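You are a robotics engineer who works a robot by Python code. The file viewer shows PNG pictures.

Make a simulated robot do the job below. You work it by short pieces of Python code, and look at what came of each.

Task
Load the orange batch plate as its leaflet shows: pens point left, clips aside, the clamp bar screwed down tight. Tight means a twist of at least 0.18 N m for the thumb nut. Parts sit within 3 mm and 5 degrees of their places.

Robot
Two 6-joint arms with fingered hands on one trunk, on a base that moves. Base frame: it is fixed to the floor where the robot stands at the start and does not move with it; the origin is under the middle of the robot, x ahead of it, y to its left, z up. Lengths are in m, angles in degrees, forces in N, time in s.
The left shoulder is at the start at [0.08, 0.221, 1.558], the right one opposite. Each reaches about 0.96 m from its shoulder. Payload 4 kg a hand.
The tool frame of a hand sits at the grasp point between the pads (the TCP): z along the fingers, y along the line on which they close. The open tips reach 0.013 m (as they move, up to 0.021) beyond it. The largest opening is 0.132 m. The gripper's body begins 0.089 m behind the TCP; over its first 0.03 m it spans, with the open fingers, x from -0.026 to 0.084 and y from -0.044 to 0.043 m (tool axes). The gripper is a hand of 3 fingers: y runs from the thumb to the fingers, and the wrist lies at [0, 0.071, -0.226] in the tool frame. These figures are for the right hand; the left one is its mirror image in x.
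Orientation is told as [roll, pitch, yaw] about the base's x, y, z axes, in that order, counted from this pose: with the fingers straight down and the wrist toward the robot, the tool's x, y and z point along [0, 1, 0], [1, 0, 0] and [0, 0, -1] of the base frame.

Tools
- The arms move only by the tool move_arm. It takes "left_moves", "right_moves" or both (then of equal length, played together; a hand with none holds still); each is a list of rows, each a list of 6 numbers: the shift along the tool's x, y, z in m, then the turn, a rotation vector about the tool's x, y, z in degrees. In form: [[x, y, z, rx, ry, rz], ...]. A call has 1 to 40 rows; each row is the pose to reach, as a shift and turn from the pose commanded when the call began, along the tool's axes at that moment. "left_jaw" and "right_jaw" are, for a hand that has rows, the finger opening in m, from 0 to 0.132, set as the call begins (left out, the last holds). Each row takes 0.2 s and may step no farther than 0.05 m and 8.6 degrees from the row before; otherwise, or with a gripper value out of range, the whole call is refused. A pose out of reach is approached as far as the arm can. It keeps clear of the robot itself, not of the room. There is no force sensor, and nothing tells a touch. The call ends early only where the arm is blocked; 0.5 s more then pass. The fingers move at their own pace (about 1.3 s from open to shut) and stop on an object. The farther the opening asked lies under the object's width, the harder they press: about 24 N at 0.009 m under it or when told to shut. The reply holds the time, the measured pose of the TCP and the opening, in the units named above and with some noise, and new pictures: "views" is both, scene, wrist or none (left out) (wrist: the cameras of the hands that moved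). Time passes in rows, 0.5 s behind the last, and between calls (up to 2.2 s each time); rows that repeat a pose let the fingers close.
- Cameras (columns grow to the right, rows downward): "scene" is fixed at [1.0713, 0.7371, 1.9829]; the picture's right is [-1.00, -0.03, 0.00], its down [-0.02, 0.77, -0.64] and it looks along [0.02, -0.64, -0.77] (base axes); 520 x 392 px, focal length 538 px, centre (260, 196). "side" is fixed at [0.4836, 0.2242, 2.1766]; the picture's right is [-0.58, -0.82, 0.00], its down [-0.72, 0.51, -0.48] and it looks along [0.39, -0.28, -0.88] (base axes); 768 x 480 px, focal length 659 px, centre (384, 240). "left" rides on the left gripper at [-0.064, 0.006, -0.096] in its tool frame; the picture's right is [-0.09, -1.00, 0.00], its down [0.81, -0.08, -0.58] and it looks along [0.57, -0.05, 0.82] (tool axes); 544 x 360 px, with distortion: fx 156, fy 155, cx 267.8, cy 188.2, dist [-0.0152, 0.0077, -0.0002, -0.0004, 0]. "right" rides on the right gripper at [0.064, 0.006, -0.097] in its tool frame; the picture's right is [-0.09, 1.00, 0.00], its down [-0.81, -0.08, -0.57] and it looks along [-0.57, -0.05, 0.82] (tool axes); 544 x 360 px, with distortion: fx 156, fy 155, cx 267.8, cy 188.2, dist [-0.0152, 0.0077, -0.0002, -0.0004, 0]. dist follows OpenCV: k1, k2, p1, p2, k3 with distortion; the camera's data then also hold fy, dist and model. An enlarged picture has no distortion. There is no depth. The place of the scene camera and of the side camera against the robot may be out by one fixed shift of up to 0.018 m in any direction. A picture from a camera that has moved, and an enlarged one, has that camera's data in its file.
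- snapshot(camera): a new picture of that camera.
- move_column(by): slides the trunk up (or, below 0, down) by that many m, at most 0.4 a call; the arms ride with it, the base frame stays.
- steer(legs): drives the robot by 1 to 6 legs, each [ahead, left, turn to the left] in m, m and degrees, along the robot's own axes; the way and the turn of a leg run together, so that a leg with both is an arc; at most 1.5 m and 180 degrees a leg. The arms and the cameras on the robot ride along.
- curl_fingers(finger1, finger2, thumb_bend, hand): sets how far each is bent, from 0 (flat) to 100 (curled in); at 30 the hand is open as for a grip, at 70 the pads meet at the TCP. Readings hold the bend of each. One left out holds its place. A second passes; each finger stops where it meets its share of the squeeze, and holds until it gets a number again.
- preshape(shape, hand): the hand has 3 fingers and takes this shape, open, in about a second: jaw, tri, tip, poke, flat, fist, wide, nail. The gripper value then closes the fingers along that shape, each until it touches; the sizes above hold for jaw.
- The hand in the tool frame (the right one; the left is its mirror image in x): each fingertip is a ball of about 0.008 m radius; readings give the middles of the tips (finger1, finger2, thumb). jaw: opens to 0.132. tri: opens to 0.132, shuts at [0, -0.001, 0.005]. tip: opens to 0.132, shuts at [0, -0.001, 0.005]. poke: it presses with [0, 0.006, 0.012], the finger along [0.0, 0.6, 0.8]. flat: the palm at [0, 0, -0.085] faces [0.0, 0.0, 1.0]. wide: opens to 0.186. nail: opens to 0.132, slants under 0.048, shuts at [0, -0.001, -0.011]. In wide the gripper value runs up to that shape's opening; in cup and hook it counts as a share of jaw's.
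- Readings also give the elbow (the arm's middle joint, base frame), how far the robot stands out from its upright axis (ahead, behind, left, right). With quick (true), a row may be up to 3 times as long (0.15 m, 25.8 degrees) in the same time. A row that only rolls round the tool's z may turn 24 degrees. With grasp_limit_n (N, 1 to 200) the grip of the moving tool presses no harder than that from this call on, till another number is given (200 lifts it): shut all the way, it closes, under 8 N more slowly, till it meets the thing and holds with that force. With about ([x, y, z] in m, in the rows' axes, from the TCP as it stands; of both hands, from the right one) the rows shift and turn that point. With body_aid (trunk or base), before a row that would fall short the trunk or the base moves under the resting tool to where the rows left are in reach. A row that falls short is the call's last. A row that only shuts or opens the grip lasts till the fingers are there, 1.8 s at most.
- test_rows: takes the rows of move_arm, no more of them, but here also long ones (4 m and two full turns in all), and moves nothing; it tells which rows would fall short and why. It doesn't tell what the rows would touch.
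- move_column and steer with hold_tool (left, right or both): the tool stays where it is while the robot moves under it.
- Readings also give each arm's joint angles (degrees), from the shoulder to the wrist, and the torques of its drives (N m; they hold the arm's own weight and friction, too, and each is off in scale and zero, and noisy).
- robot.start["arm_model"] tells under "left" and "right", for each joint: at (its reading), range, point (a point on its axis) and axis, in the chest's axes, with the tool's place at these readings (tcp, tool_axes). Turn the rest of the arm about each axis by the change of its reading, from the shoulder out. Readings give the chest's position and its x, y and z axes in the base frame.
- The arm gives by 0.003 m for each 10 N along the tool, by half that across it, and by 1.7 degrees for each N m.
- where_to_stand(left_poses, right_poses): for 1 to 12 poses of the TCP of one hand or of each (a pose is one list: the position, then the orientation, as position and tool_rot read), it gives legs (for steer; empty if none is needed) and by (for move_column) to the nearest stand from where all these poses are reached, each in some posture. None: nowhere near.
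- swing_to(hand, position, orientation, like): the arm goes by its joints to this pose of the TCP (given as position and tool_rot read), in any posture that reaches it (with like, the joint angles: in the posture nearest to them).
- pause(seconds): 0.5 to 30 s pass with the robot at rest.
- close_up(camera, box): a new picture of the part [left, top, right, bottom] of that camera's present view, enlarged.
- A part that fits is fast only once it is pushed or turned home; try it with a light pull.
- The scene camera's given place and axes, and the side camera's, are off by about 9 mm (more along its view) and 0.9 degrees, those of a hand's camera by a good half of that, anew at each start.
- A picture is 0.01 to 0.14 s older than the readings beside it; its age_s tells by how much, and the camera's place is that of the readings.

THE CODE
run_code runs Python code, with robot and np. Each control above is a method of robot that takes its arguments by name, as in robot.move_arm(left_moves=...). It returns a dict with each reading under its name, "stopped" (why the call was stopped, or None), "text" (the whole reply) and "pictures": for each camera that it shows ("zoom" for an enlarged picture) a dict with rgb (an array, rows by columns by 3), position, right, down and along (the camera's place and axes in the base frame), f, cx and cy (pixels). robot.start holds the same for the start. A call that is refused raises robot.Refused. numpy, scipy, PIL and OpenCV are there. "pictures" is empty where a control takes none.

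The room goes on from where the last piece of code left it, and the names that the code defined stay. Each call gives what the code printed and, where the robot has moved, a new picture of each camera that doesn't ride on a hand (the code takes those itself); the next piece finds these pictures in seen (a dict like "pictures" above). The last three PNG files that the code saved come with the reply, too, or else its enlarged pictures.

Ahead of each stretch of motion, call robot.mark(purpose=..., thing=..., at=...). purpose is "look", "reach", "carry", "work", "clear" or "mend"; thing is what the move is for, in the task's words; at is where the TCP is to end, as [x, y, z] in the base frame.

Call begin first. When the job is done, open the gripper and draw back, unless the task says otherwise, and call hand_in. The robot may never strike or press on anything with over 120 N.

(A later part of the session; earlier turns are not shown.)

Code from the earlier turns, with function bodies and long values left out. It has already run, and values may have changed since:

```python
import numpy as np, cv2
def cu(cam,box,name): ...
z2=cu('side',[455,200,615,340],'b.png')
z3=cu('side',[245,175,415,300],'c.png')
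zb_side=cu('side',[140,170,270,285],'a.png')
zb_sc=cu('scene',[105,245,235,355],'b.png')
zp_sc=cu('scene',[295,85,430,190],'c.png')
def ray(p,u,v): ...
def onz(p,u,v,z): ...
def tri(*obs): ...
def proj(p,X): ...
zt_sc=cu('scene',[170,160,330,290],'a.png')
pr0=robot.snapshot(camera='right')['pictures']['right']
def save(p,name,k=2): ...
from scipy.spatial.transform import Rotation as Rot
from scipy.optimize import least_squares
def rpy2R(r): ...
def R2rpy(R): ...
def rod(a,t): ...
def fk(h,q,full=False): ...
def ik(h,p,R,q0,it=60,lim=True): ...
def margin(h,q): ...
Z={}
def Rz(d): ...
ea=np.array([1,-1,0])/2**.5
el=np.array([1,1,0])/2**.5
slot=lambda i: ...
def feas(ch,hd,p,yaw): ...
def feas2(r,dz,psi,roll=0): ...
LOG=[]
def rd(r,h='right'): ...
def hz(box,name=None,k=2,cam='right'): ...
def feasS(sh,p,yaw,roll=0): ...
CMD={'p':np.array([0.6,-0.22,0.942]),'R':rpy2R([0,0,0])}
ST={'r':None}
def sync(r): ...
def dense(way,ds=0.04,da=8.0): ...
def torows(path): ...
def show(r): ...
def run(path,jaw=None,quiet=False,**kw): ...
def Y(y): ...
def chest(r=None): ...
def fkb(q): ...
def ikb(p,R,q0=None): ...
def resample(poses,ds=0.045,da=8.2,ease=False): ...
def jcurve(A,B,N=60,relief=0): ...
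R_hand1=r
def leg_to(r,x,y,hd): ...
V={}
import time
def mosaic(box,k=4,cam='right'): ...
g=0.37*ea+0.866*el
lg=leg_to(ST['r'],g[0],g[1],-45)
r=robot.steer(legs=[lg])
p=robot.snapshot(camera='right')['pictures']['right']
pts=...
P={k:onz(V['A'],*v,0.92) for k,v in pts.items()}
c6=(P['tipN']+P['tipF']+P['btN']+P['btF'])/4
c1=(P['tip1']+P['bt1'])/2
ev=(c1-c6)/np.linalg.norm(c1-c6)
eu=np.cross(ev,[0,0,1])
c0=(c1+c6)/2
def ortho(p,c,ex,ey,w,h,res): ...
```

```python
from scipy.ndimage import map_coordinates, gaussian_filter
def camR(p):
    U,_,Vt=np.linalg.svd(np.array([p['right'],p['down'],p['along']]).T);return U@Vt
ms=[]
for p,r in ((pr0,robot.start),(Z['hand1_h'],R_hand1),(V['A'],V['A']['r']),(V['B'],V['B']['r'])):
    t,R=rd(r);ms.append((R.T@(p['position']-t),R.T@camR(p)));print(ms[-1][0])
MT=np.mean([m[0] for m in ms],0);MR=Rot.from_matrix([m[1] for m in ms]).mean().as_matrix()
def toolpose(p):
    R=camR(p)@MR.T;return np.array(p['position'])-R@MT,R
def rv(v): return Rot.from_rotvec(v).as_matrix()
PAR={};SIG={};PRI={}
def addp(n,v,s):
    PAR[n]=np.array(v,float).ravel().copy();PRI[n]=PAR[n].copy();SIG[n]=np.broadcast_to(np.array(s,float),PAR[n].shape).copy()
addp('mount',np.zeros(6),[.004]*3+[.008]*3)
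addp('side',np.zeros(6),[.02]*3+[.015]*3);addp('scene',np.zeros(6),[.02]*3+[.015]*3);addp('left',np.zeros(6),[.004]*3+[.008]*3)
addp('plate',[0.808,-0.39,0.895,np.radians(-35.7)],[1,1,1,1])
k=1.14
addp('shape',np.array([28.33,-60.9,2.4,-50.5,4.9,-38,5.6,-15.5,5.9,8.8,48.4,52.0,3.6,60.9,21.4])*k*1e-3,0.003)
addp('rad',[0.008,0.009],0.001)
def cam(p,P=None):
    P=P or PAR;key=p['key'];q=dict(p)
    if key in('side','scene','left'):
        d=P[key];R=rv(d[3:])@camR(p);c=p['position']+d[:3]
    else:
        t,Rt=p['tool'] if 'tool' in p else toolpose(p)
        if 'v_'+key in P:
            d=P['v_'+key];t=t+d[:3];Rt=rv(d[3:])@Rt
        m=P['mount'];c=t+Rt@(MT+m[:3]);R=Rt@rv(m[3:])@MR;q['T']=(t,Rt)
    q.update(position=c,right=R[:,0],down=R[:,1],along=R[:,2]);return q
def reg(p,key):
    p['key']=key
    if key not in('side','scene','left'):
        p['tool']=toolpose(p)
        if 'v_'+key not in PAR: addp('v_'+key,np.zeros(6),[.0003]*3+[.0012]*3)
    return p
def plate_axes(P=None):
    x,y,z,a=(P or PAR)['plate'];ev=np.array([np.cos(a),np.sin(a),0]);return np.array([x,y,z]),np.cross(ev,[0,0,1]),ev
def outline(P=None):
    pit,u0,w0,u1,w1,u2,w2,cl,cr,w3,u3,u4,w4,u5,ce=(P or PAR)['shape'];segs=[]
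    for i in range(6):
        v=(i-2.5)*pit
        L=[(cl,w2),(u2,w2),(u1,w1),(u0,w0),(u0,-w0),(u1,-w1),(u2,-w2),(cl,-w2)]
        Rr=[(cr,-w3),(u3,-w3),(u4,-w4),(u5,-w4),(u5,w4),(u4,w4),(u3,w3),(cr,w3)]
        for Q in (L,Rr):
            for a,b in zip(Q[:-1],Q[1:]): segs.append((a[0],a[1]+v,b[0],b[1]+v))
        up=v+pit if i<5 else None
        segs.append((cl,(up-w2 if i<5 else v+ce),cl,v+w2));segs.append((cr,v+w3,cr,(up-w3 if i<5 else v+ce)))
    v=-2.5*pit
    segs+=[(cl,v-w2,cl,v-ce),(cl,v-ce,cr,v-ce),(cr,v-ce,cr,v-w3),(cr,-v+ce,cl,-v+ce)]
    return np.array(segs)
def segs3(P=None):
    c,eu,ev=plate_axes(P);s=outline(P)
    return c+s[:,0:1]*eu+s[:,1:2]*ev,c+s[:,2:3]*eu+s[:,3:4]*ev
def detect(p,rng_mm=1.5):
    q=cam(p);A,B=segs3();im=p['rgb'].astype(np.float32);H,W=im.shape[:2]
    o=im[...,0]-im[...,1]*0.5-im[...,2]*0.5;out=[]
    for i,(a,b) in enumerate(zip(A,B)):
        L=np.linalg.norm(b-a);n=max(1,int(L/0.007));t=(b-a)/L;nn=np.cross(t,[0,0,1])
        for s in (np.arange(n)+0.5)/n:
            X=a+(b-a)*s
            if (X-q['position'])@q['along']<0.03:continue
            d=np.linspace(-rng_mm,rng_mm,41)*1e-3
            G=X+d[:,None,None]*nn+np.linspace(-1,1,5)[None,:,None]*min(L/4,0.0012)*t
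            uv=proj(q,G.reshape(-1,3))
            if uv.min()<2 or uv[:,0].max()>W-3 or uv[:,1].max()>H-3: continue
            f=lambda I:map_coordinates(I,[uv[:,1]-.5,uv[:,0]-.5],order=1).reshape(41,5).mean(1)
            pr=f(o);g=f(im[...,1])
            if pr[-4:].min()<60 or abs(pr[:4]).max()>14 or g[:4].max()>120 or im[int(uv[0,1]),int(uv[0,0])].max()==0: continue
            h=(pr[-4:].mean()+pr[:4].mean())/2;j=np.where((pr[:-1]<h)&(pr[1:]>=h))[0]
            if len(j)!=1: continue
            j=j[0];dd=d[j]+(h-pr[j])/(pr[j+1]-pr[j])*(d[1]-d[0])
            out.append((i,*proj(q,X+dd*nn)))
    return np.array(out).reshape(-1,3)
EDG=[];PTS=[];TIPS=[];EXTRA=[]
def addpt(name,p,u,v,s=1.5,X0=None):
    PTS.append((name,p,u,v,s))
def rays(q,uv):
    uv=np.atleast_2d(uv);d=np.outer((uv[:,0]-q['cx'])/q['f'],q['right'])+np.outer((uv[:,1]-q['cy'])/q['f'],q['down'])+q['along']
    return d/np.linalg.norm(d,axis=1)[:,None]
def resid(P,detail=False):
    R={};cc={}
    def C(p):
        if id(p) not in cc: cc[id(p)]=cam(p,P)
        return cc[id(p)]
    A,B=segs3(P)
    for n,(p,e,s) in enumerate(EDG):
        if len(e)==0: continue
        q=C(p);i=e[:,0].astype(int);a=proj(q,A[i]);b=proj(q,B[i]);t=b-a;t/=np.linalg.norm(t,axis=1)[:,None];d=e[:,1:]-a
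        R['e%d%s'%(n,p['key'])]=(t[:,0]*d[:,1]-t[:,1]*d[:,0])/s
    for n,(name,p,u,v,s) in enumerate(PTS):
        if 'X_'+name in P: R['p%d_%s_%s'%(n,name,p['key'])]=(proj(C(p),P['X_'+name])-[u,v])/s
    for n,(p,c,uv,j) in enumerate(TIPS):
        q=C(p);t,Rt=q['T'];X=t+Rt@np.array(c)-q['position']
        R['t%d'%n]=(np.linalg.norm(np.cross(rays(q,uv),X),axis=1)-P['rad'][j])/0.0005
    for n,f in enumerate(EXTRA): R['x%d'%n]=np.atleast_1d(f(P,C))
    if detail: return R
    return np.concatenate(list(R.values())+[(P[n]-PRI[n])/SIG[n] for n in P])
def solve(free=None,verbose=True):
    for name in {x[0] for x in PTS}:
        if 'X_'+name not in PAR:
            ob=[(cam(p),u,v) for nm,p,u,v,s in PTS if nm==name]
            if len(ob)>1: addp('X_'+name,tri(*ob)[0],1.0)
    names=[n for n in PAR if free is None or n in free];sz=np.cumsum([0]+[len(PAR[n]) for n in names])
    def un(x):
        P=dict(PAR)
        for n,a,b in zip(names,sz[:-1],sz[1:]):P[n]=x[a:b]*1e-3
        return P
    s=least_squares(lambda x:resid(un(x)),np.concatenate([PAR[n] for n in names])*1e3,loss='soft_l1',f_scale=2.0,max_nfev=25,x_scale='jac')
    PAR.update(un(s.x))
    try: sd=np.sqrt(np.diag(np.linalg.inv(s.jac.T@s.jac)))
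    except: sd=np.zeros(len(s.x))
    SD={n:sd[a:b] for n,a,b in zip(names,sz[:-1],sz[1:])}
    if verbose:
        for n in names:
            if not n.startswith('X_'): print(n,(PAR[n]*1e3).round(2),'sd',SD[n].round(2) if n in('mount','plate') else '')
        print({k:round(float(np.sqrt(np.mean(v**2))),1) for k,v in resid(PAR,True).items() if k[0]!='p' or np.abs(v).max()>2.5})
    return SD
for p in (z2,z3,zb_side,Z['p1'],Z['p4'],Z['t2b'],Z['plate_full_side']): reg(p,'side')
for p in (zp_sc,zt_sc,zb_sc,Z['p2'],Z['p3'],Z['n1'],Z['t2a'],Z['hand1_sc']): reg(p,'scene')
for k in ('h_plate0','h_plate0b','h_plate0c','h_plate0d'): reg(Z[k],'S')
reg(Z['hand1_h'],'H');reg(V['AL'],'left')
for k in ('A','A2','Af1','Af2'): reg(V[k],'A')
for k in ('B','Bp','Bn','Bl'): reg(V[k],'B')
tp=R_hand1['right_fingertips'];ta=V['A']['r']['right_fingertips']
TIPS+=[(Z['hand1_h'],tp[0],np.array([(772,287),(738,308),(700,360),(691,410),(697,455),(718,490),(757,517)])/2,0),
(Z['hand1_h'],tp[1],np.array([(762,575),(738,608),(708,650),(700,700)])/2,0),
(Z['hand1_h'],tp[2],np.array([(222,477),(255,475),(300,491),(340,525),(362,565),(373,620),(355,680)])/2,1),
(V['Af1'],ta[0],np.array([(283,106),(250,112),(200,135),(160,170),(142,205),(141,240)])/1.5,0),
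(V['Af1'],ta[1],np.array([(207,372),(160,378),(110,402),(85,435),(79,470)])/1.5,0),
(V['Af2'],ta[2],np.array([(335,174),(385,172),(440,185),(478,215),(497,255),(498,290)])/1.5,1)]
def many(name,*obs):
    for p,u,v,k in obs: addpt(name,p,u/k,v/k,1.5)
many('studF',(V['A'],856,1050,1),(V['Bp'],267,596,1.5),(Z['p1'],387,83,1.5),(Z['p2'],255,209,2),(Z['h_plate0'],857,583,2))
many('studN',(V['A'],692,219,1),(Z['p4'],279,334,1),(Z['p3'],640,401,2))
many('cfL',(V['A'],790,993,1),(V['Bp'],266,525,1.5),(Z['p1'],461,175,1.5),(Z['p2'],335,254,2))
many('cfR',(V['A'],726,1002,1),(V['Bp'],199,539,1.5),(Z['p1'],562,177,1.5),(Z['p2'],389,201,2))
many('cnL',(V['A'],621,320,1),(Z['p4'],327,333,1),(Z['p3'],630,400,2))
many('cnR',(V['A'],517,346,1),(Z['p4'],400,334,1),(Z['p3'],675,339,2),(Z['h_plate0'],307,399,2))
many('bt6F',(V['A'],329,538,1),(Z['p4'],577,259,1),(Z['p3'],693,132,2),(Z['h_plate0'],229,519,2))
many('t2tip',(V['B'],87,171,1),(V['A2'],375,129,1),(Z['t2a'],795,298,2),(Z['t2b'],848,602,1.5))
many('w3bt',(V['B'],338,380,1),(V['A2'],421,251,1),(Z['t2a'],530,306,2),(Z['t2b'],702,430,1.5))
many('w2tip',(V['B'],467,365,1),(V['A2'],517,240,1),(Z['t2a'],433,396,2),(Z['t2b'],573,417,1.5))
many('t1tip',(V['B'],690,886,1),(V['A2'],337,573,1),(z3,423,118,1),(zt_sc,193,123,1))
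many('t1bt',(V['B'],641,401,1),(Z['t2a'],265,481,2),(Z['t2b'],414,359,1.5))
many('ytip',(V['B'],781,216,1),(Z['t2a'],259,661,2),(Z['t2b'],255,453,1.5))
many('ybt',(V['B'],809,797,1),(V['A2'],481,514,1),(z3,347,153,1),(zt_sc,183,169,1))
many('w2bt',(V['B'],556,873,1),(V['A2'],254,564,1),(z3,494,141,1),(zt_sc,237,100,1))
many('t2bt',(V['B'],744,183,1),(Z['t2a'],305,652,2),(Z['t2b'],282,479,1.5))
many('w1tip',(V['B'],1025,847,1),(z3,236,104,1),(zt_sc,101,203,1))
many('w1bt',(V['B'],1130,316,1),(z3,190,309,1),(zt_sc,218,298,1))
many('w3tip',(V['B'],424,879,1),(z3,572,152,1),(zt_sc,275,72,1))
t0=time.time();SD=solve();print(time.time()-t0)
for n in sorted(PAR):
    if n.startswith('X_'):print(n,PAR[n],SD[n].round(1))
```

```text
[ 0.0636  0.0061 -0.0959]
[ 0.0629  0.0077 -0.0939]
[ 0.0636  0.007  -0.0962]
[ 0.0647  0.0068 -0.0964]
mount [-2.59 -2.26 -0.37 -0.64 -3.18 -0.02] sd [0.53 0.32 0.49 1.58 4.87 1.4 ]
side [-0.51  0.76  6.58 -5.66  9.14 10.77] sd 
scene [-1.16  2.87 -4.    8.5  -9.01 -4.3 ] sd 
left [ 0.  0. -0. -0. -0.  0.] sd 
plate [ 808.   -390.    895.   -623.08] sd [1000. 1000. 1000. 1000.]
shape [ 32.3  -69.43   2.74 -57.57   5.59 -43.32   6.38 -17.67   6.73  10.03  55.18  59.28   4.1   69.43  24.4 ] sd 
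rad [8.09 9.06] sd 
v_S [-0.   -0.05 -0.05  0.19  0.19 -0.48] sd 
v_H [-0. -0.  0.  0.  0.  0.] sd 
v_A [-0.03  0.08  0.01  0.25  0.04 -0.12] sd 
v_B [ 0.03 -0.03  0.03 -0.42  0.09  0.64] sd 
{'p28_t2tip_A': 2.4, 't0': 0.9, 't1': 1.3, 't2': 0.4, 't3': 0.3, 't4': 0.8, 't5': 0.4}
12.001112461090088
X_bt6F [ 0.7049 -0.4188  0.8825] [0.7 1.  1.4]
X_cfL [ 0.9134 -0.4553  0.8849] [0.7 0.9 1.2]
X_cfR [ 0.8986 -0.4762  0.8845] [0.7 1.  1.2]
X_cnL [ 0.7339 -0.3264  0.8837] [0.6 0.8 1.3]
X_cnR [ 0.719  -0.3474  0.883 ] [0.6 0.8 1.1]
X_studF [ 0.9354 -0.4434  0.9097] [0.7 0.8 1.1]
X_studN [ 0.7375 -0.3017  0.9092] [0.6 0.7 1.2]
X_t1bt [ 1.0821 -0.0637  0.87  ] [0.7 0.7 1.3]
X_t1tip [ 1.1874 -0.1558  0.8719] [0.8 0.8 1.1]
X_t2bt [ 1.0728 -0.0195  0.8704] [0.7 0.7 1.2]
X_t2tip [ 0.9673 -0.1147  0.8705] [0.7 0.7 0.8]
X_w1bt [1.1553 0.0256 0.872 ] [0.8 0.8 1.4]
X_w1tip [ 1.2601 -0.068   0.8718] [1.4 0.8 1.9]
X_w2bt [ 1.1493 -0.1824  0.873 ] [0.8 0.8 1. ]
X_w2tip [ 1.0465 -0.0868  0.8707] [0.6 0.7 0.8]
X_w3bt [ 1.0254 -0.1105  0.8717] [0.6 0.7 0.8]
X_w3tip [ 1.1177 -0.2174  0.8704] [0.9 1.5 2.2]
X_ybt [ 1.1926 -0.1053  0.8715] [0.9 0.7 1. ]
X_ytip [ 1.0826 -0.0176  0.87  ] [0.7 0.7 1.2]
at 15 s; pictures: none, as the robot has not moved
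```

```python
Xc=(PAR['X_cfL']+PAR['X_cfR']+PAR['X_cnL']+PAR['X_cnR'])/4
PAR['shape']=PAR['shape']/1.14*1.198;PRI['shape']=PAR['shape'].copy()
c,eu,ev=plate_axes()
PAR['plate'][:3]=Xc-eu*(PAR['shape'][7]+PAR['shape'][8])/2
PV=[V['A'],V['Bp'],Z['h_plate0'],Z['p1'],Z['p4'],Z['p2'],Z['p3']]
for rng in (2.5,1.5):
    EDG[:]=[(p,detect(p,rng),1.5) for p in PV];print([len(e[1]) for e in EDG])
    SD=solve(verbose=rng<2)
for n in sorted(PAR):
    if n.startswith('X_'):print(n,PAR[n],SD[n].round(1))
c,eu,ev=plate_axes()
for n in('studF','studN'):X=PAR['X_'+n]-c;print(n,X@eu,X@ev,X[2])
```

```text
[219, 46, 15, 146, 129, 182, 147]
[219, 42, 2, 146, 129, 164, 132]
mount [-3.27 -2.29 -0.74 -1.85  3.99  0.6 ] sd [0.31 0.31 0.45 1.21 1.99 1.31]
side [-1.1  -4.09  7.52 -2.02  9.31 12.17] sd 
scene [-0.11  0.52  1.96 12.95 -7.15 -3.72] sd 
left [-0. -0. -0.  0. -0.  0.] sd 
plate [ 812.43 -405.01  883.67 -621.4 ] sd [0.8  1.07 0.62 1.26]
shape [ 33.94 -73.33   2.86 -60.48   6.   -45.68   6.79 -18.52   7.11  10.58  58.29  62.42   4.37  72.96  25.74] sd 
rad [8.05 9.14] sd 
v_S [ 0.04 -0.1   0.05 -0.09  0.02 -0.44] sd 
v_H [ 0. -0.  0.  0. -0. -0.] sd 
v_A [-0.1   0.11 -0.12  0.79  0.39 -0.14] sd 
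v_B [ 0.07 -0.    0.06 -0.64  0.13  0.55] sd 
{'e0A': 0.1, 'e1B': 0.1, 'e2S': 0.3, 'e3side': 0.1, 'e4side': 0.1, 'e5scene': 0.1, 'e6scene': 0.1, 'p28_t2tip_A': 2.7, 't0': 1.0, 't1': 1.3, 't2': 0.4, 't3': 0.2, 't4': 0.9, 't5': 0.5}
X_bt6F [ 0.7044 -0.4176  0.8829] [0.5 0.8 1.1]
X_cfL [ 0.9129 -0.4544  0.884 ] [0.6 0.7 0.8]
X_cfR [ 0.898  -0.4753  0.8836] [0.6 0.8 0.9]
X_cnL [ 0.7333 -0.3255  0.8843] [0.5 0.6 1.1]
X_cnR [ 0.7184 -0.3464  0.8834] [0.5 0.6 1. ]
X_studF [ 0.9349 -0.4427  0.9088] [0.6 0.7 0.8]
X_studN [ 0.737  -0.3009  0.9096] [0.5 0.5 1. ]
X_t1bt [ 1.0816 -0.0629  0.87  ] [0.5 0.5 1.2]
X_t1tip [ 1.187  -0.1551  0.871 ] [0.8 0.6 0.9]
X_t2bt [ 1.0722 -0.0186  0.8705] [0.5 0.5 1. ]
X_t2tip [ 0.9666 -0.1138  0.8709] [0.5 0.5 0.7]
X_w1bt [1.1549 0.0265 0.872 ] [0.7 0.7 1.3]
X_w1tip [ 1.2601 -0.0673  0.8707] [1.3 0.7 1.8]
X_w2bt [ 1.1489 -0.1817  0.8721] [0.7 0.6 0.9]
X_w2tip [ 1.0459 -0.0859  0.8709] [0.5 0.5 0.8]
X_w3bt [ 1.0248 -0.1096  0.8718] [0.5 0.5 0.7]
X_w3tip [ 1.1171 -0.2163  0.8702] [0.7 1.4 2.1]
X_ybt [ 1.1923 -0.1045  0.8708] [0.8 0.6 0.9]
X_ytip [ 1.0821 -0.0167  0.8701] [0.6 0.5 1. ]
studF -0.04064312912255186 0.12149973499803196 0.025097689730478878
studN -0.04073003939059188 -0.12187859018703125 0.025976801159111496
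at 15 s; pictures: none, as the robot has not moved
```

```python
def unit(v): v=np.asarray(v,float);return v/np.linalg.norm(v)
ez=np.array([0,0,1.])
def penview(p,T,B,res=0.00013,w=0.16,h=0.03):
    d=unit(B-T);n=unit(np.cross(ez,d));return ortho(cam(p),(T+B)/2,d,n,w,h,res)
ims=[]
for n in ('t1','y','t2','w1','w2','w3'):
    T,B=PAR['X_'+n+'tip'].copy(),PAR['X_'+n+'bt'].copy();T[2]=B[2]=0.8706 if n[0]!='w' else 0.8712
    im=penview(V['B'],T,B,h=0.026).copy()
    for s in range(-70,71,10):
        x=int((s+80)/0.13);cv2.line(im,(x,0),(x,10),(255,255,255),1);cv2.putText(im,str(s),(x+2,20),0,0.4,(255,255,255))
    cv2.line(im,(0,100),(30,100),(255,0,0),1);cv2.line(im,(1200,100),(1230,100),(255,0,0),1)
    ims.append(im);print(n,np.linalg.norm(T-B),np.degrees(np.arctan2(*(T-B)[[1,0]])))
save(np.vstack(ims),'a.png',1)
q=cam(V['A'])
print('slot depth');save(ortho(q,c+0.06*eu-0.068*ev,eu,ev,0.05,0.06,0.00007),'b.png',1);print((q['position']-c)@eu,(q['position']-c)@ev,(q['position']-c)[2])
```

```text
t1 0.1400379621613166 -41.18360489393084
y 0.14091380159184688 141.4583689289127
t2 0.14215853643244608 -137.98040795951925
w1 0.14093931856211633 -41.7399281419289
w2 0.14063595527227568 137.05412265315104
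w3 0.14104351487565175 -49.14413281788445
slot depth
-0.04933069507649226 -0.10246487456040325 0.2183110149836135
at 15 s; pictures: a.png, b.png
```

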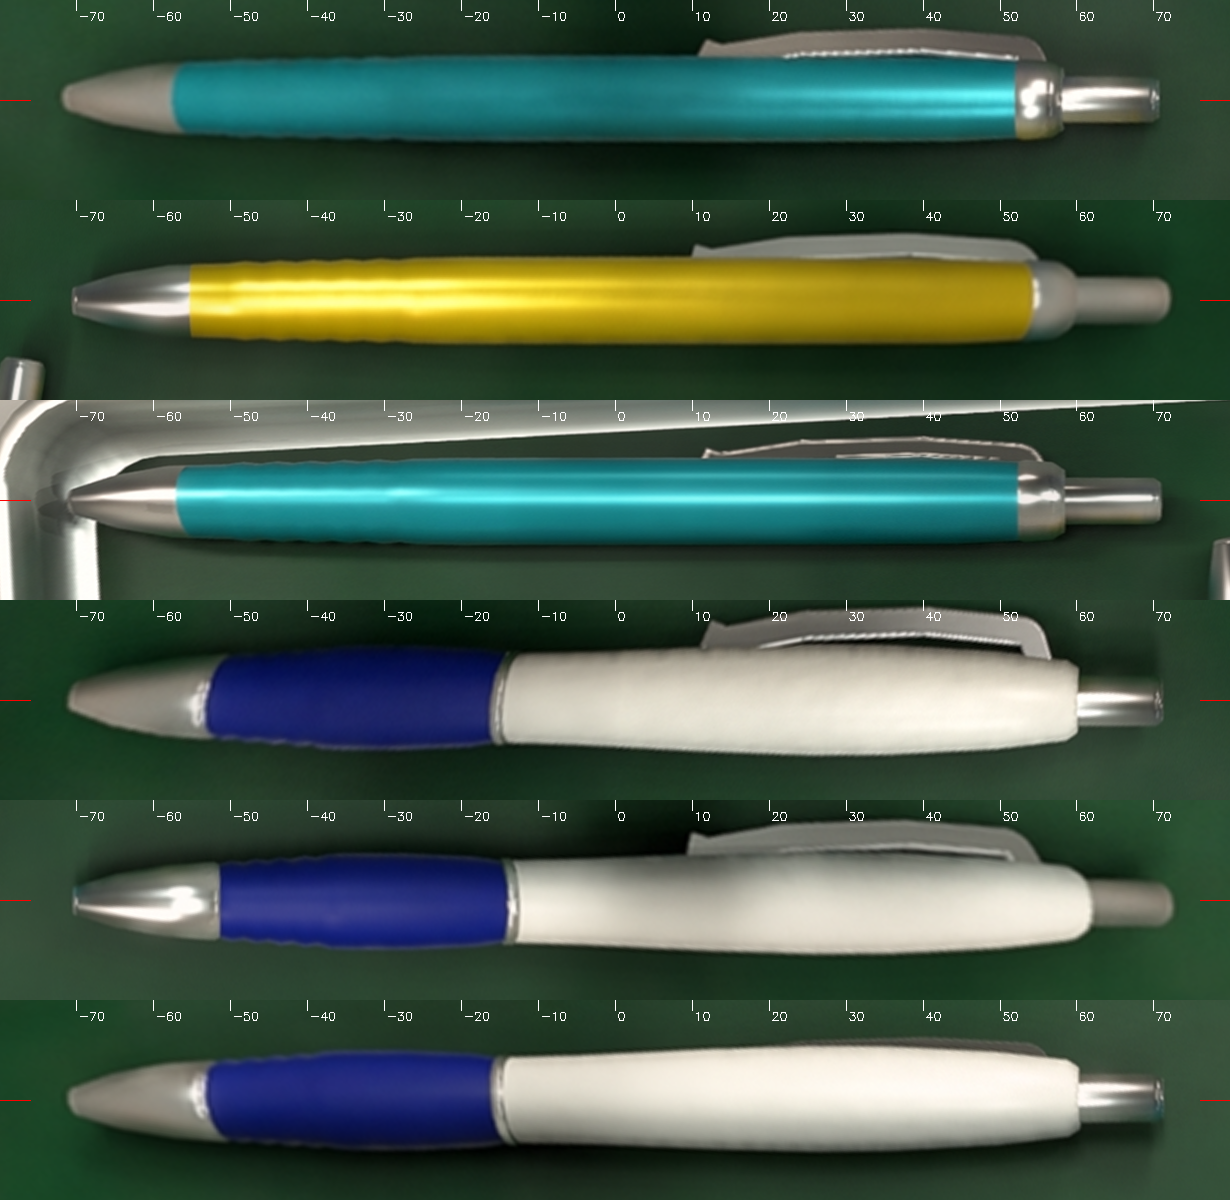

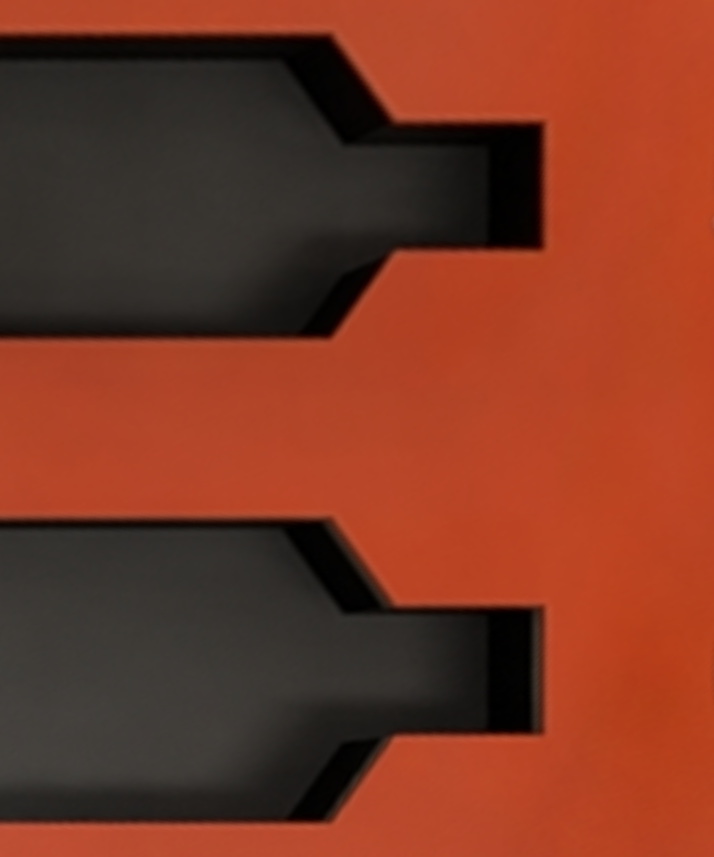

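```python
PEN={}
for n in ('t1','y','t2','w1','w2','w3'):
    T,B=PAR['X_'+n+'tip'].copy(),PAR['X_'+n+'bt'].copy();T[2]=B[2]=0.8706 if n[0]!='w' else 0.8713
    PEN[n]=dict(c=(T+B)/2,d=unit(T-B))
ZF=0.8651
def grasp(n,s=0.004,o=90):
    c,d=PEN[n]['c'],PEN[n]['d'];p=c+d*s;p[2]=ZF+0.0128
    return p,np.degrees(np.arctan2(d[1],d[0]))+o
gp,gy=grasp('t1');print(gp,gy)
robot.mark(purpose='reach',thing='teal pen',at=[float(x) for x in gp])
r=robot.move_column(by=-0.035);show(r);sync(r)
r=run(dense([(gp+[0,0,0.045],Y(gy),0.025),(gp+[0,0,0.022],Y(gy),0.012)])+[(gp+[0,0,0.022],Y(gy))]*2,jaw=0.020,views='wrist')
p=r['pictures']['right'];t,R=rd(r);print(R.T@(p['position']-t),p['position'],p['age_s'])
p=robot.snapshot(camera='right')['pictures']['right'];print(p['position'],toolpose(p)[0]);save(p,'a.png')
V['C']=reg(mosaic([200,15,335,250],k=5),'C');save(V['C'],'b.png',1)
```

```text
[ 1.1373 -0.1116  0.8779] 48.81639510606916
t 15.9 stop None pos [1.1279, -0.1034, 0.9716] rot [0.0, 0.0, 48.1] w 0.1312 
  q [-19.8, 8.3, 0.0, 90.8, -40.1, -107.4, -82.8] tau [0.08, 12.26, -0.22, 7.81, -0.3, -0.15, -0.07] chest [0.8827, 0.3469, 1.5467] 
  tips [[0.012, 0.0738, 0.005], [-0.0117, 0.0741, 0.0049], [0.0, -0.0753, 0.0036]] [30.0, 30.0, 30.0]
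t 17.9 stop None pos [1.1377, -0.1116, 0.8978] rot [-0.1, 0.0, 48.4] w 0.0225 
  q [-19.4, 11.0, 0.0, 75.1, -38.5, -96.9, -75.2] tau [0.04, 12.75, -0.24, 7.99, -0.38, -0.36, -0.14] chest [0.8831, 0.3467, 1.5466] 
  tips [[0.012, 0.0182, 0.0055], [-0.0118, 0.0181, 0.0049], [0.0001, -0.0178, 0.003]] [64.0, 64.0, 63.0]
  err mm [ 0.3697  0.0094 -2.1   ] deg [-0.0661 -0.075  -0.4164]
[ 0.0637  0.0071 -0.0965] [ 1.0947 -0.0639  0.9942] 0.029
[ 1.0947 -0.0639  0.9942] [ 1.1377 -0.1112  0.8985]
at 18 s; pictures: scene, side, a.png, b.png
```

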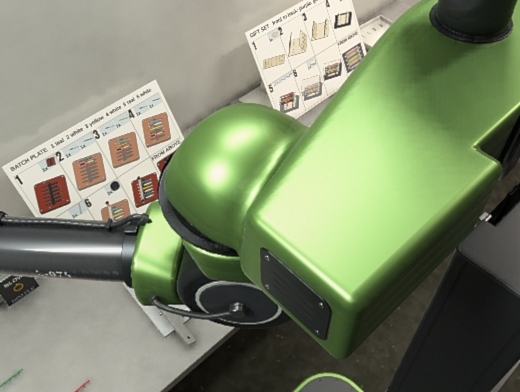

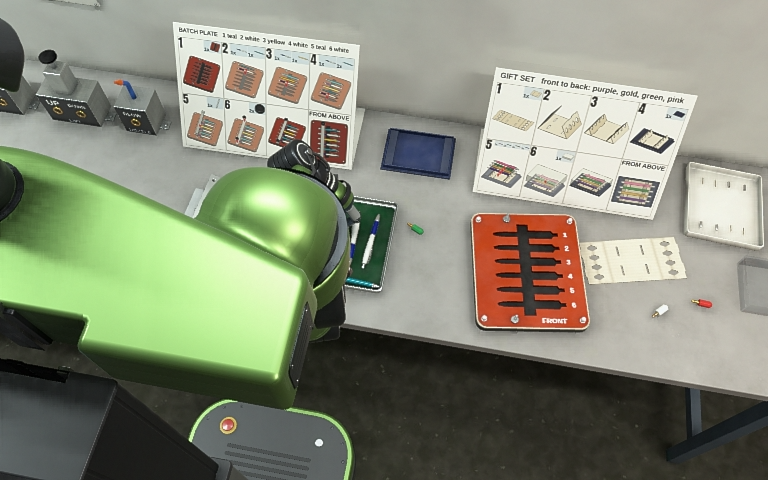

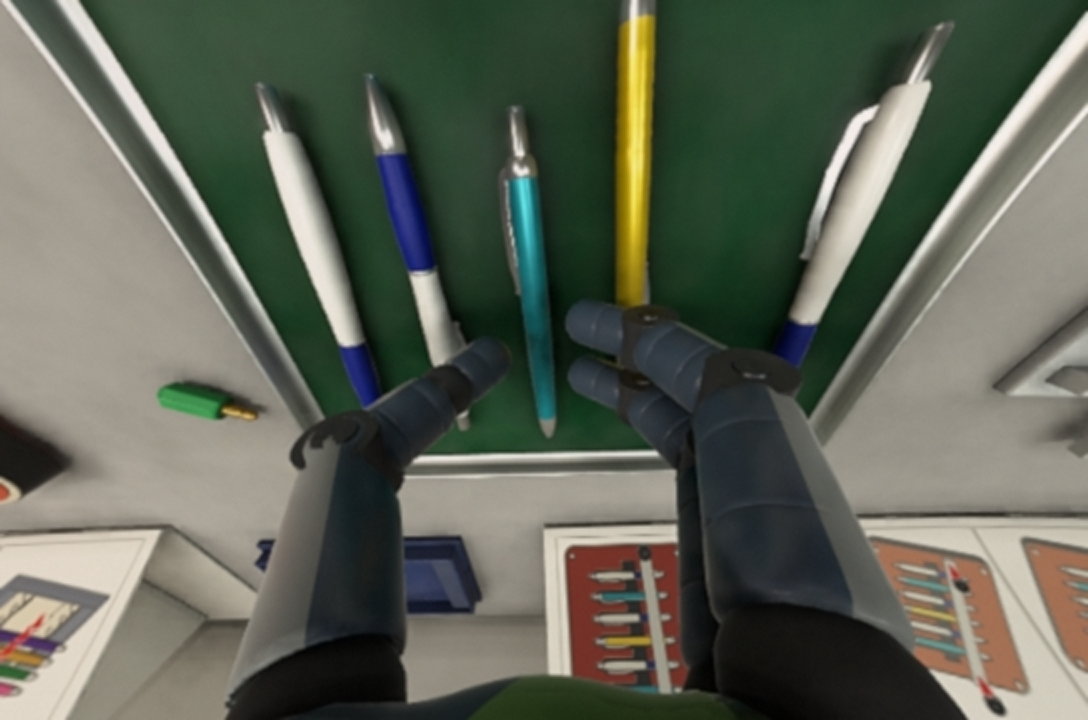

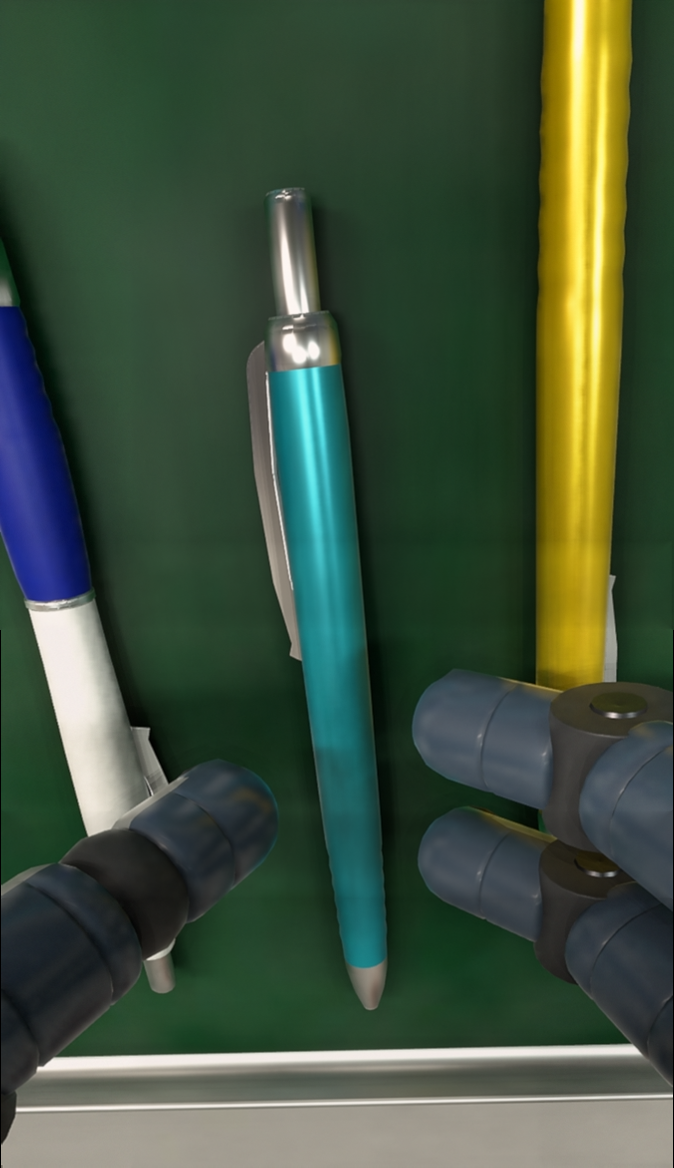

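```python
tc=ST['r']['right_fingertips']
TIPS+=[(V['C'],tc[0],np.array([(455,669),(432,688),(418,706),(413,730),(419,753),(437,772)]),0),
(V['C'],tc[1],np.array([(460,807),(440,820),(424,838),(418,860),(425,882),(440,897)]),0),
(V['C'],tc[2],np.array([(200,764),(218,759),(245,768),(268,788),(279,815),(273,843)]),1)]
many('t1tip',(V['C'],371,1006,1));many('t1bt',(V['C'],287,193,1));many('w2bt',(V['C'],163,988,1))
SD=solve()
for n in ('t1tip','t1bt'):print(n,PAR['X_'+n])
def intool(p,u,v,x):
    q=cam(p);t,R=q['T'];o=R.T@(q['position']-t);d=R.T@rays(q,[u,v])[0];return o+d*(x-o[0])/d[0]
print('DIP f1',intool(V['C'],620,705,0.0225),'DIP f2',intool(V['C'],598,863,-0.0015),'thumb DIP',intool(V['C'],125,890,0))
q=cam(V['C']);t,R=q['T']
for n in('t1','y','w2'):
    a,b=R.T@(PAR['X_'+n+'tip']-t),R.T@(PAR['X_'+n+'bt']-t);print(n,a,b,'y at x=0',a[1]+(b[1]-a[1])*(0-a[0])/(b[0]-a[0]))
print(t,R2rpy(R))
```

```text
mount [-3.28 -2.27 -1.35 -2.21  4.1   0.29] sd [0.29 0.27 0.41 1.17 1.88 1.24]
side [-1.33 -4.23  8.55 -1.75  9.19 12.41] sd 
scene [-0.64  0.65  2.98 13.15 -7.49 -3.42] sd 
left [-0.  0. -0. -0.  0.  0.] sd 
plate [ 812.58 -404.9   884.22 -621.22] sd [0.79 1.06 0.57 1.18]
shape [ 33.95 -73.35   2.87 -60.46   6.   -45.69   6.79 -18.52   7.11  10.58  58.28  62.43   4.37  72.96  25.75] sd 
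rad [7.61 8.83] sd 
v_S [ 0.03 -0.09  0.03 -0.03  0.09 -0.43] sd 
v_H [ 0. -0.  0.  0.  0. -0.] sd 
v_A [-0.08  0.14 -0.1   0.85  0.22 -0.13] sd 
v_B [ 0.1   0.17  0.17 -0.55  0.2   0.59] sd 
v_C [-0.05 -0.22 -0.1  -0.03  0.06  0.14] sd 
{'e0A': 0.1, 'e1B': 0.1, 'e2S': 0.3, 'e3side': 0.1, 'e4side': 0.1, 'e5scene': 0.1, 'e6scene': 0.1, 'p28_t2tip_A': 2.6, 't0': 1.4, 't1': 1.1, 't2': 0.5, 't3': 0.5, 't4': 1.1, 't5': 0.5, 't6': 1.3, 't7': 1.2, 't8': 1.8}
t1tip [ 1.1872 -0.1548  0.8718]
t1bt [ 1.0817 -0.0623  0.8712]
DIP f1 [ 0.0225  0.0332 -0.0158] DIP f2 [-0.0015  0.0339 -0.013 ] thumb DIP [ 0.     -0.0303 -0.0131]
t1 [-0.0659  0.0004  0.0265] [ 0.0745 -0.0003  0.0273] y at x=0 4.6720179869293654e-05
y [0.1045 0.0343 0.0277] [-0.0362  0.0417  0.0268] y at x=0 0.03979768642831294
w2 [ 0.0857 -0.0414  0.0269] [-0.055  -0.0448  0.0254] y at x=0 -0.043502112701850906
[ 1.1377 -0.1115  0.8984] [ 0.0863  0.0031 48.476 ]
at 18 s; pictures: none, as the robot has not moved
```

```python
def Rx(d): return Rot.from_euler('x',d,degrees=True).as_matrix()
def Ry(d): return Rot.from_euler('y',d,degrees=True).as_matrix()
def now():
    p=robot.snapshot(camera='right')['pictures']['right'];return toolpose(p),p
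def resync():
    (t,R),p=now();print('resync mm',((t-CMD['p'])*1e3).round(1),np.degrees(Rot.from_matrix(R@CMD['R'].T).as_rotvec()).round(2));CMD['p'],CMD['R']=t,R;return p
resync()
G=np.array([gp[0],gp[1],0.8784]);GR=Y(48.75)@Rx(-2)
r=run(dense([(G+[0,0,0.006],GR,0.008),(G,GR,0.003)]))
(t,R),p=now();print(t,R2rpy(R))
r=run([(G,GR)],jaw=0.0,grasp_limit_n=5)
(t,R),p=now();print(t,R2rpy(R))
V['D']=reg(mosaic([215,15,325,260],k=5),'D');save(V['D'],'b.png',1)
```

```text
resync mm [ 0.4  0.4 -1.4] [ 0.06  0.06 -0.35]
t 19.2 stop None pos [1.1376, -0.1119, 0.8795] rot [0.1, -1.8, 48.9] w 0.0202 
  q [-18.4, 11.1, 0.0, 72.1, -36.8, -93.3, -74.3] tau [-0.51, 13.46, -0.01, 7.56, -0.36, -0.25, -0.08] chest [0.8831, 0.3467, 1.5466] 
  tips [[0.0119, 0.0174, 0.0053], [-0.0125, 0.0171, 0.0044], [-0.0007, -0.0189, 0.004]] [64.0, 64.0, 64.0]
  err mm [ 0.2697 -0.2906  1.1   ] deg [-0.0847  0.2069  0.1533]
[ 1.1361 -0.1119  0.8809] [-0.1356 -1.9501 48.7432]
t 20.7 stop None pos [1.1378, -0.1118, 0.8799] rot [0.1, -1.8, 48.9] w 0.0056 
  q [-18.4, 11.1, 0.0, 72.1, -36.8, -93.3, -74.3] tau [-0.32, 12.39, -0.15, 7.54, -0.23, -0.31, -0.15] chest [0.8829, 0.3468, 1.5467] 
  tips [[0.0112, 0.0105, 0.0053], [-0.0121, 0.0112, 0.0056], [-0.0001, -0.0108, 0.0038]] [68.0, 68.0, 68.0]
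  err mm [ 0.4697 -0.1906  1.5   ] deg [-0.0847  0.2069  0.1533]
[ 1.1364 -0.1119  0.8813] [-0.1627 -1.9351 48.728 ]
at 21 s; pictures: scene, side, b.png
```

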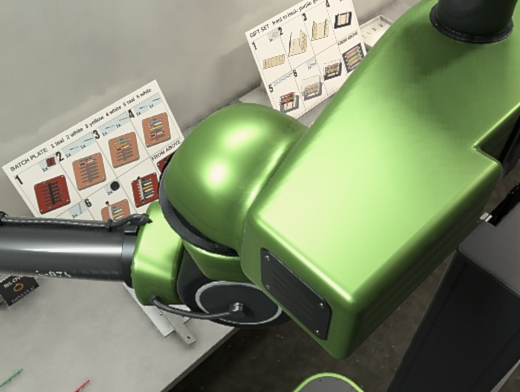

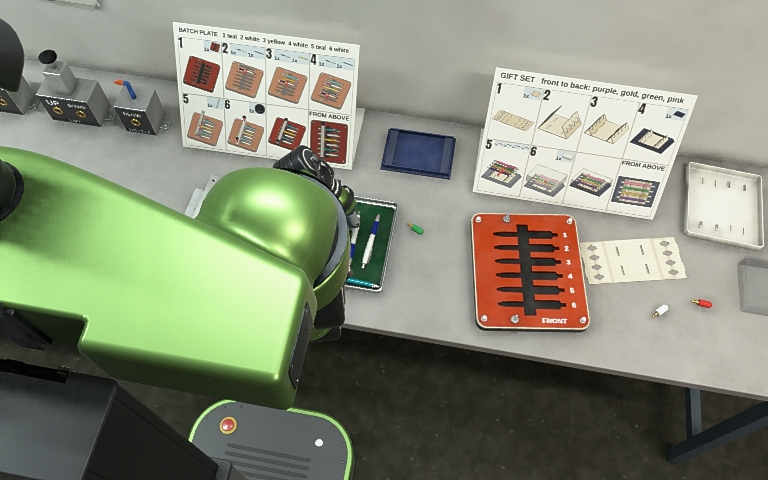

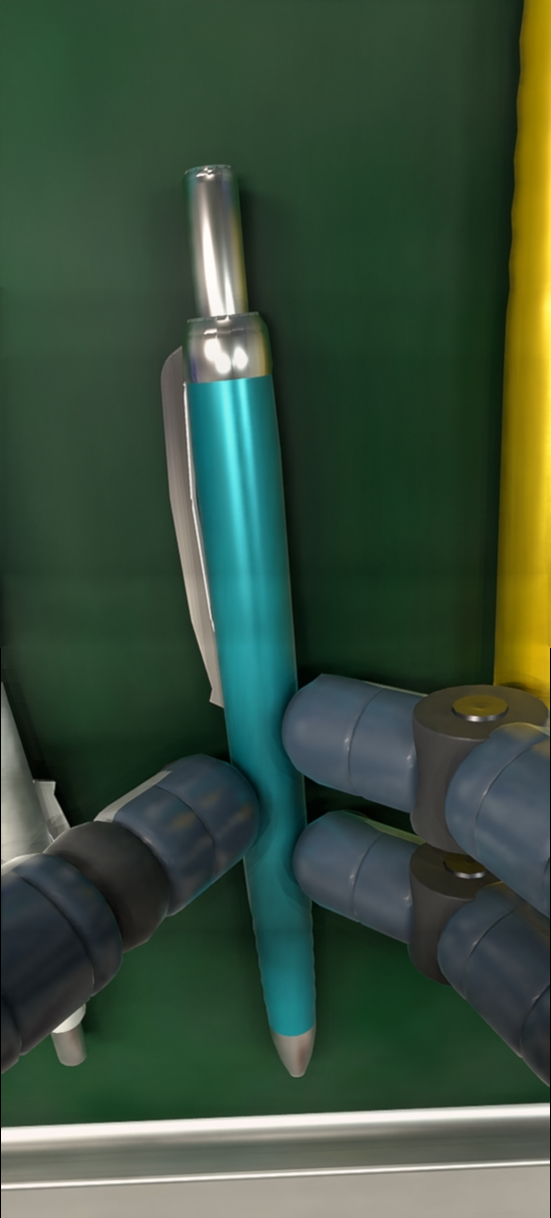

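```python
for k in ('v_S','v_A','v_B','v_C','v_D','v_H'): SIG[k][:]=[.0008]*3+[.002]*3
many('t1tip',(V['D'],297,1073,1));many('t1bt',(V['D'],208,170,1));many('w2bt',(V['D'],71,1061,1))
td=ST['r']['right_fingertips']
TIPS+=[(V['D'],td[0],np.array([(322,674),(300,692),(287,712),(282,735),(288,760),(305,780)]),0),
(V['D'],td[1],np.array([(335,811),(313,823),(298,842),(293,865),(300,886),(315,902)]),0),
(V['D'],td[2],np.array([(180,760),(198,754),(225,762),(249,783),(260,812),(253,842)]),1)]
SD=solve()
for key in 'CD':
    q=cam(V[key]);t,R=q['T']
    a,b=R.T@(PAR['X_t1tip']-t),R.T@(PAR['X_t1bt']-t);print(key,t,a,b)
print('DIP f1',intool(V['D'],479,707,0.0225))
for r_ in [x[2] for x in LOG[-3:]]: print(r_['right_joint angles'],fk('right',r_['right_joint angles'])[0],r_['right_joint torques'])
```

```text
mount [-3.32 -2.28 -0.89 -2.46  3.07  0.48] sd [0.3  0.31 0.38 1.65 2.29 1.91]
side [-1.1  -4.38  7.75 -1.64  9.   11.81] sd 
scene [-0.4  -0.05  2.22 13.07 -7.68 -4.08] sd 
left [ 0. -0. -0. -0.  0.  0.] sd 
plate [ 812.47 -404.66  884.31 -621.87] sd [0.96 1.26 0.76 1.89]
shape [ 33.93 -73.28   2.85 -60.47   5.99 -45.65   6.79 -18.5    7.12  10.57  58.18  62.44   4.37  72.91  25.73] sd 
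rad [7.82 8.98] sd 
v_S [ 0.36 -0.4   0.06  0.1   0.23 -0.68] sd 
v_H [ 0.  0. -0. -0. -0.  0.] sd 
v_A [-0.3   0.38  0.2   1.41  0.56 -0.45] sd 
v_B [-0.22  0.22  0.59 -0.78  0.32  0.22] sd 
v_C [-0.32 -0.44  0.2  -0.13  0.06 -0.1 ] sd 
v_D [ 0.5   0.23 -1.34  0.28  0.06  0.52] sd 
{'e0A': 0.1, 'e1B': 0.1, 'e2S': 0.2, 'e3side': 0.1, 'e4side': 0.1, 'e5scene': 0.1, 'e6scene': 0.1, 'p28_t2tip_A': 2.6, 't0': 1.2, 't1': 1.2, 't2': 0.4, 't3': 0.3, 't4': 0.9, 't5': 0.4, 't6': 1.5, 't7': 1.4, 't8': 1.9, 't9': 0.7, 't10': 1.1, 't11': 0.4}
C [ 1.1374 -0.1117  0.8987] [-0.0657  0.0002  0.0264] [ 0.0743 -0.0002  0.0275]
D [ 1.1369 -0.1117  0.88  ] [-0.0661 -0.      0.0079] [0.074  0.0002 0.0084]
DIP f1 [ 0.0225  0.0258 -0.0147]
[-19.4, 11.0, 0.0, 75.1, -38.5, -96.9, -75.2] [ 0.5039 -0.1436 -0.646 ] [0.04, 12.75, -0.24, 7.99, -0.38, -0.36, -0.14]
[-18.4, 11.1, 0.0, 72.1, -36.8, -93.3, -74.3] [ 0.5038 -0.1447 -0.665 ] [-0.51, 13.46, -0.01, 7.56, -0.36, -0.25, -0.08]
[-18.4, 11.1, 0.0, 72.1, -36.8, -93.3, -74.3] [ 0.5038 -0.1447 -0.665 ] [-0.32, 12.39, -0.15, 7.54, -0.23, -0.31, -0.15]
at 21 s; pictures: none, as the robot has not moved
```

```python
robot.mark(purpose='carry',thing='teal pen',at=[0.8815,-0.4545,0.898])
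r=run(dense([(G+[0,0,0.012],GR,0.004)]))
V['E']=reg(mosaic([215,15,325,260],k=5),'E');save(np.hstack([V['D']['rgb'],V['E']['rgb']]),'b.png',1)
```

```text
t 22.0 stop None pos [1.1364, -0.1115, 0.8907] rot [0.1, -1.8, 48.9] w 0.0001 
  q [-18.5, 10.5, 0.0, 74.8, -36.9, -95.0, -75.5] tau [0.04, 12.87, -0.3, 7.98, -0.36, -0.35, -0.21] chest [0.883, 0.3468, 1.5466] 
  tips [[0.0124, 0.0051, 0.0043], [-0.0124, 0.0048, 0.0054], [0.0007, -0.0059, 0.0053]] [71.0, 71.0, 70.0]
  err mm [-0.9303  0.1094  0.3   ] deg [-0.0847  0.2069  0.1533]
at 22 s; pictures: scene, side, b.png
```

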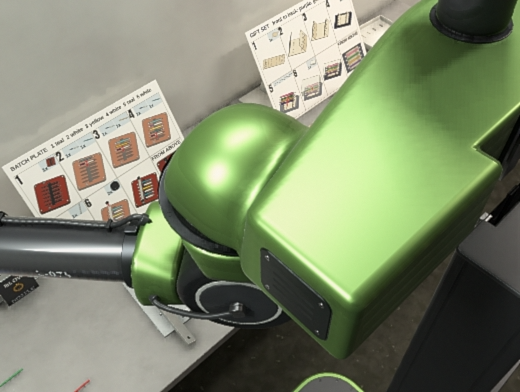

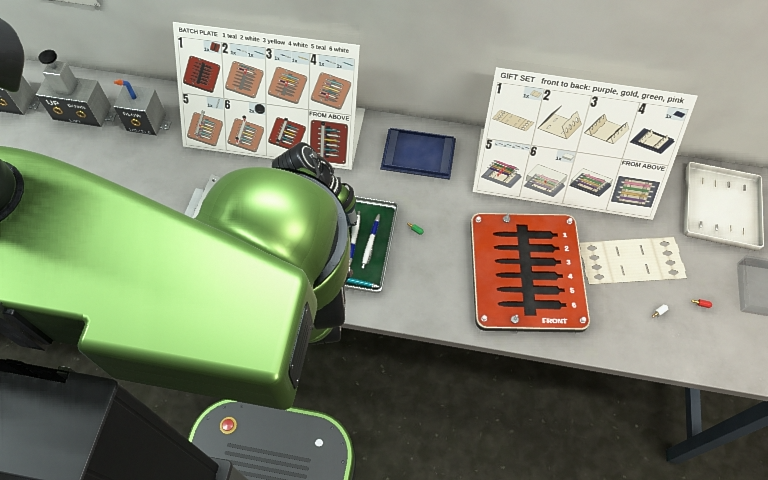

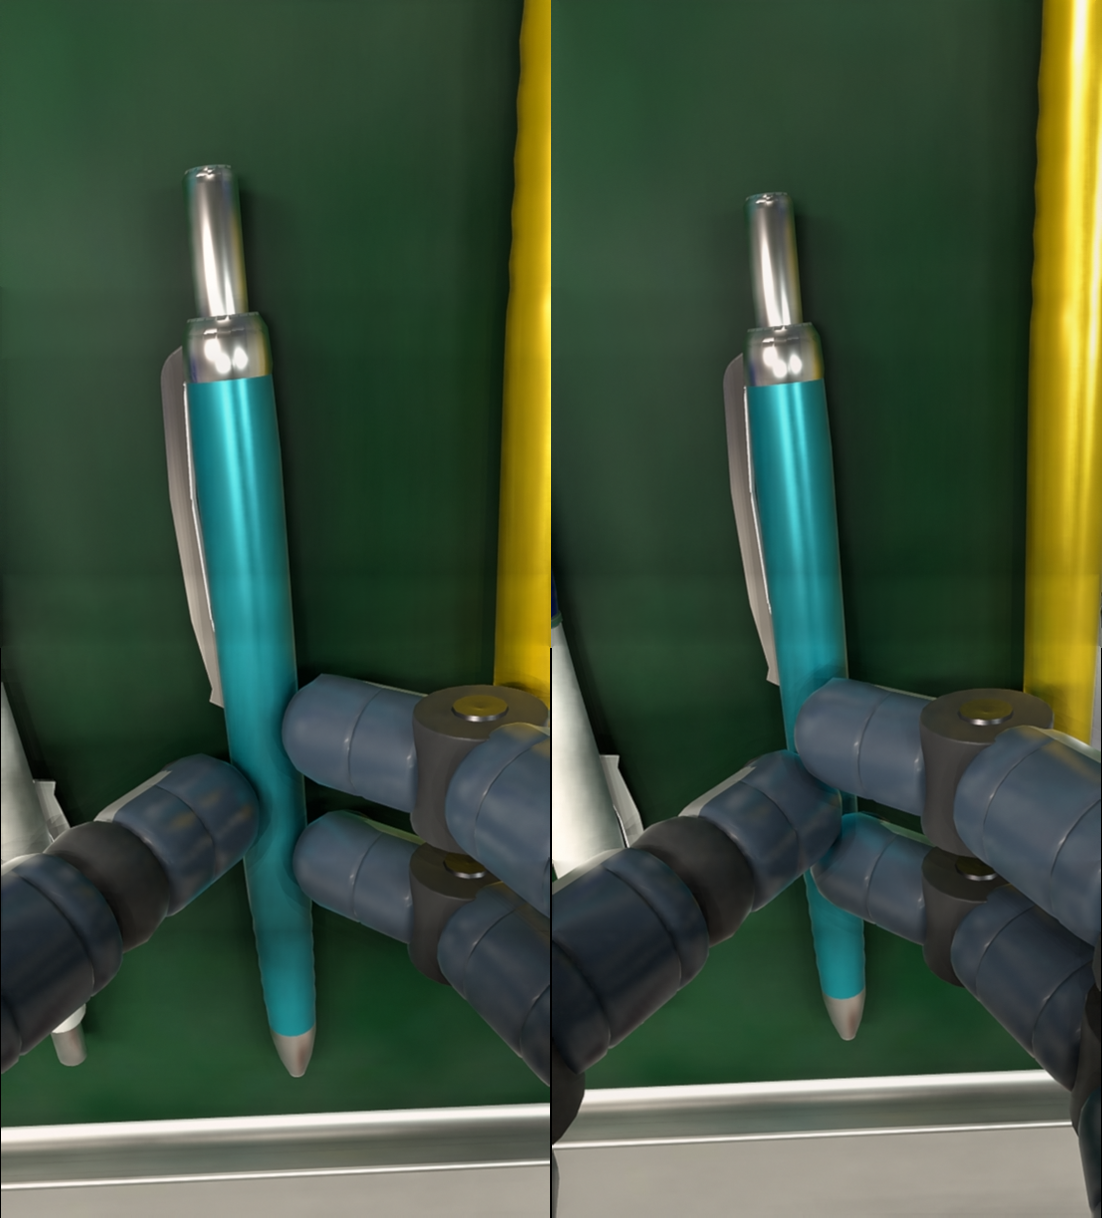

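```python
reg(V['E'],'E');SIG['v_E'][:]=[.0008]*3+[.002]*3
def drawball(im,q,X,r,k,o,col=(255,0,0)):
    d=X-q['position'];D=np.linalg.norm(d);d/=D;a=unit(np.cross(d,ez));b=np.cross(d,a);th=np.linspace(0,2*np.pi,40)
    G_=X-d*r*r/D+np.sqrt(1-r*r/D/D)*r*(np.outer(np.cos(th),a)+np.outer(np.sin(th),b))
    for u,v in (proj(q,G_)-o)*k: cv2.circle(im,(int(u),int(v)),1,col,-1)
out=[]
for key,o in (('C',(190,640)),('D',(150,640)),('E',(150,640))):
    q=cam(V[key]);t,R=q['T'];im=V[key]['rgb'][o[1]:o[1]+290,o[0]:o[0]+(330 if key=='C' else 240)]
    im=(255*(im/255.)**0.7).astype(np.uint8)
    im=cv2.resize(im,None,fx=3,fy=3,interpolation=cv2.INTER_CUBIC)
    for c_,j in zip(V[key]['r']['right_fingertips'],(0,0,1)): drawball(im,q,t+R@np.array(c_),PAR['rad'][j],3,np.array(o))
    out.append(im)
save(out[0],'a.png',1);save(np.hstack(out[1:]),'b.png',1)
print(toolpose(V['E']))
```

```text
(array([ 1.1365, -0.1119,  0.8904]), array([[-0.7532,  0.6574,  0.0242],
       [ 0.6578,  0.7527,  0.0264],
       [-0.0009,  0.0358, -0.9994]]))
at 22 s; pictures: a.png, b.png
```

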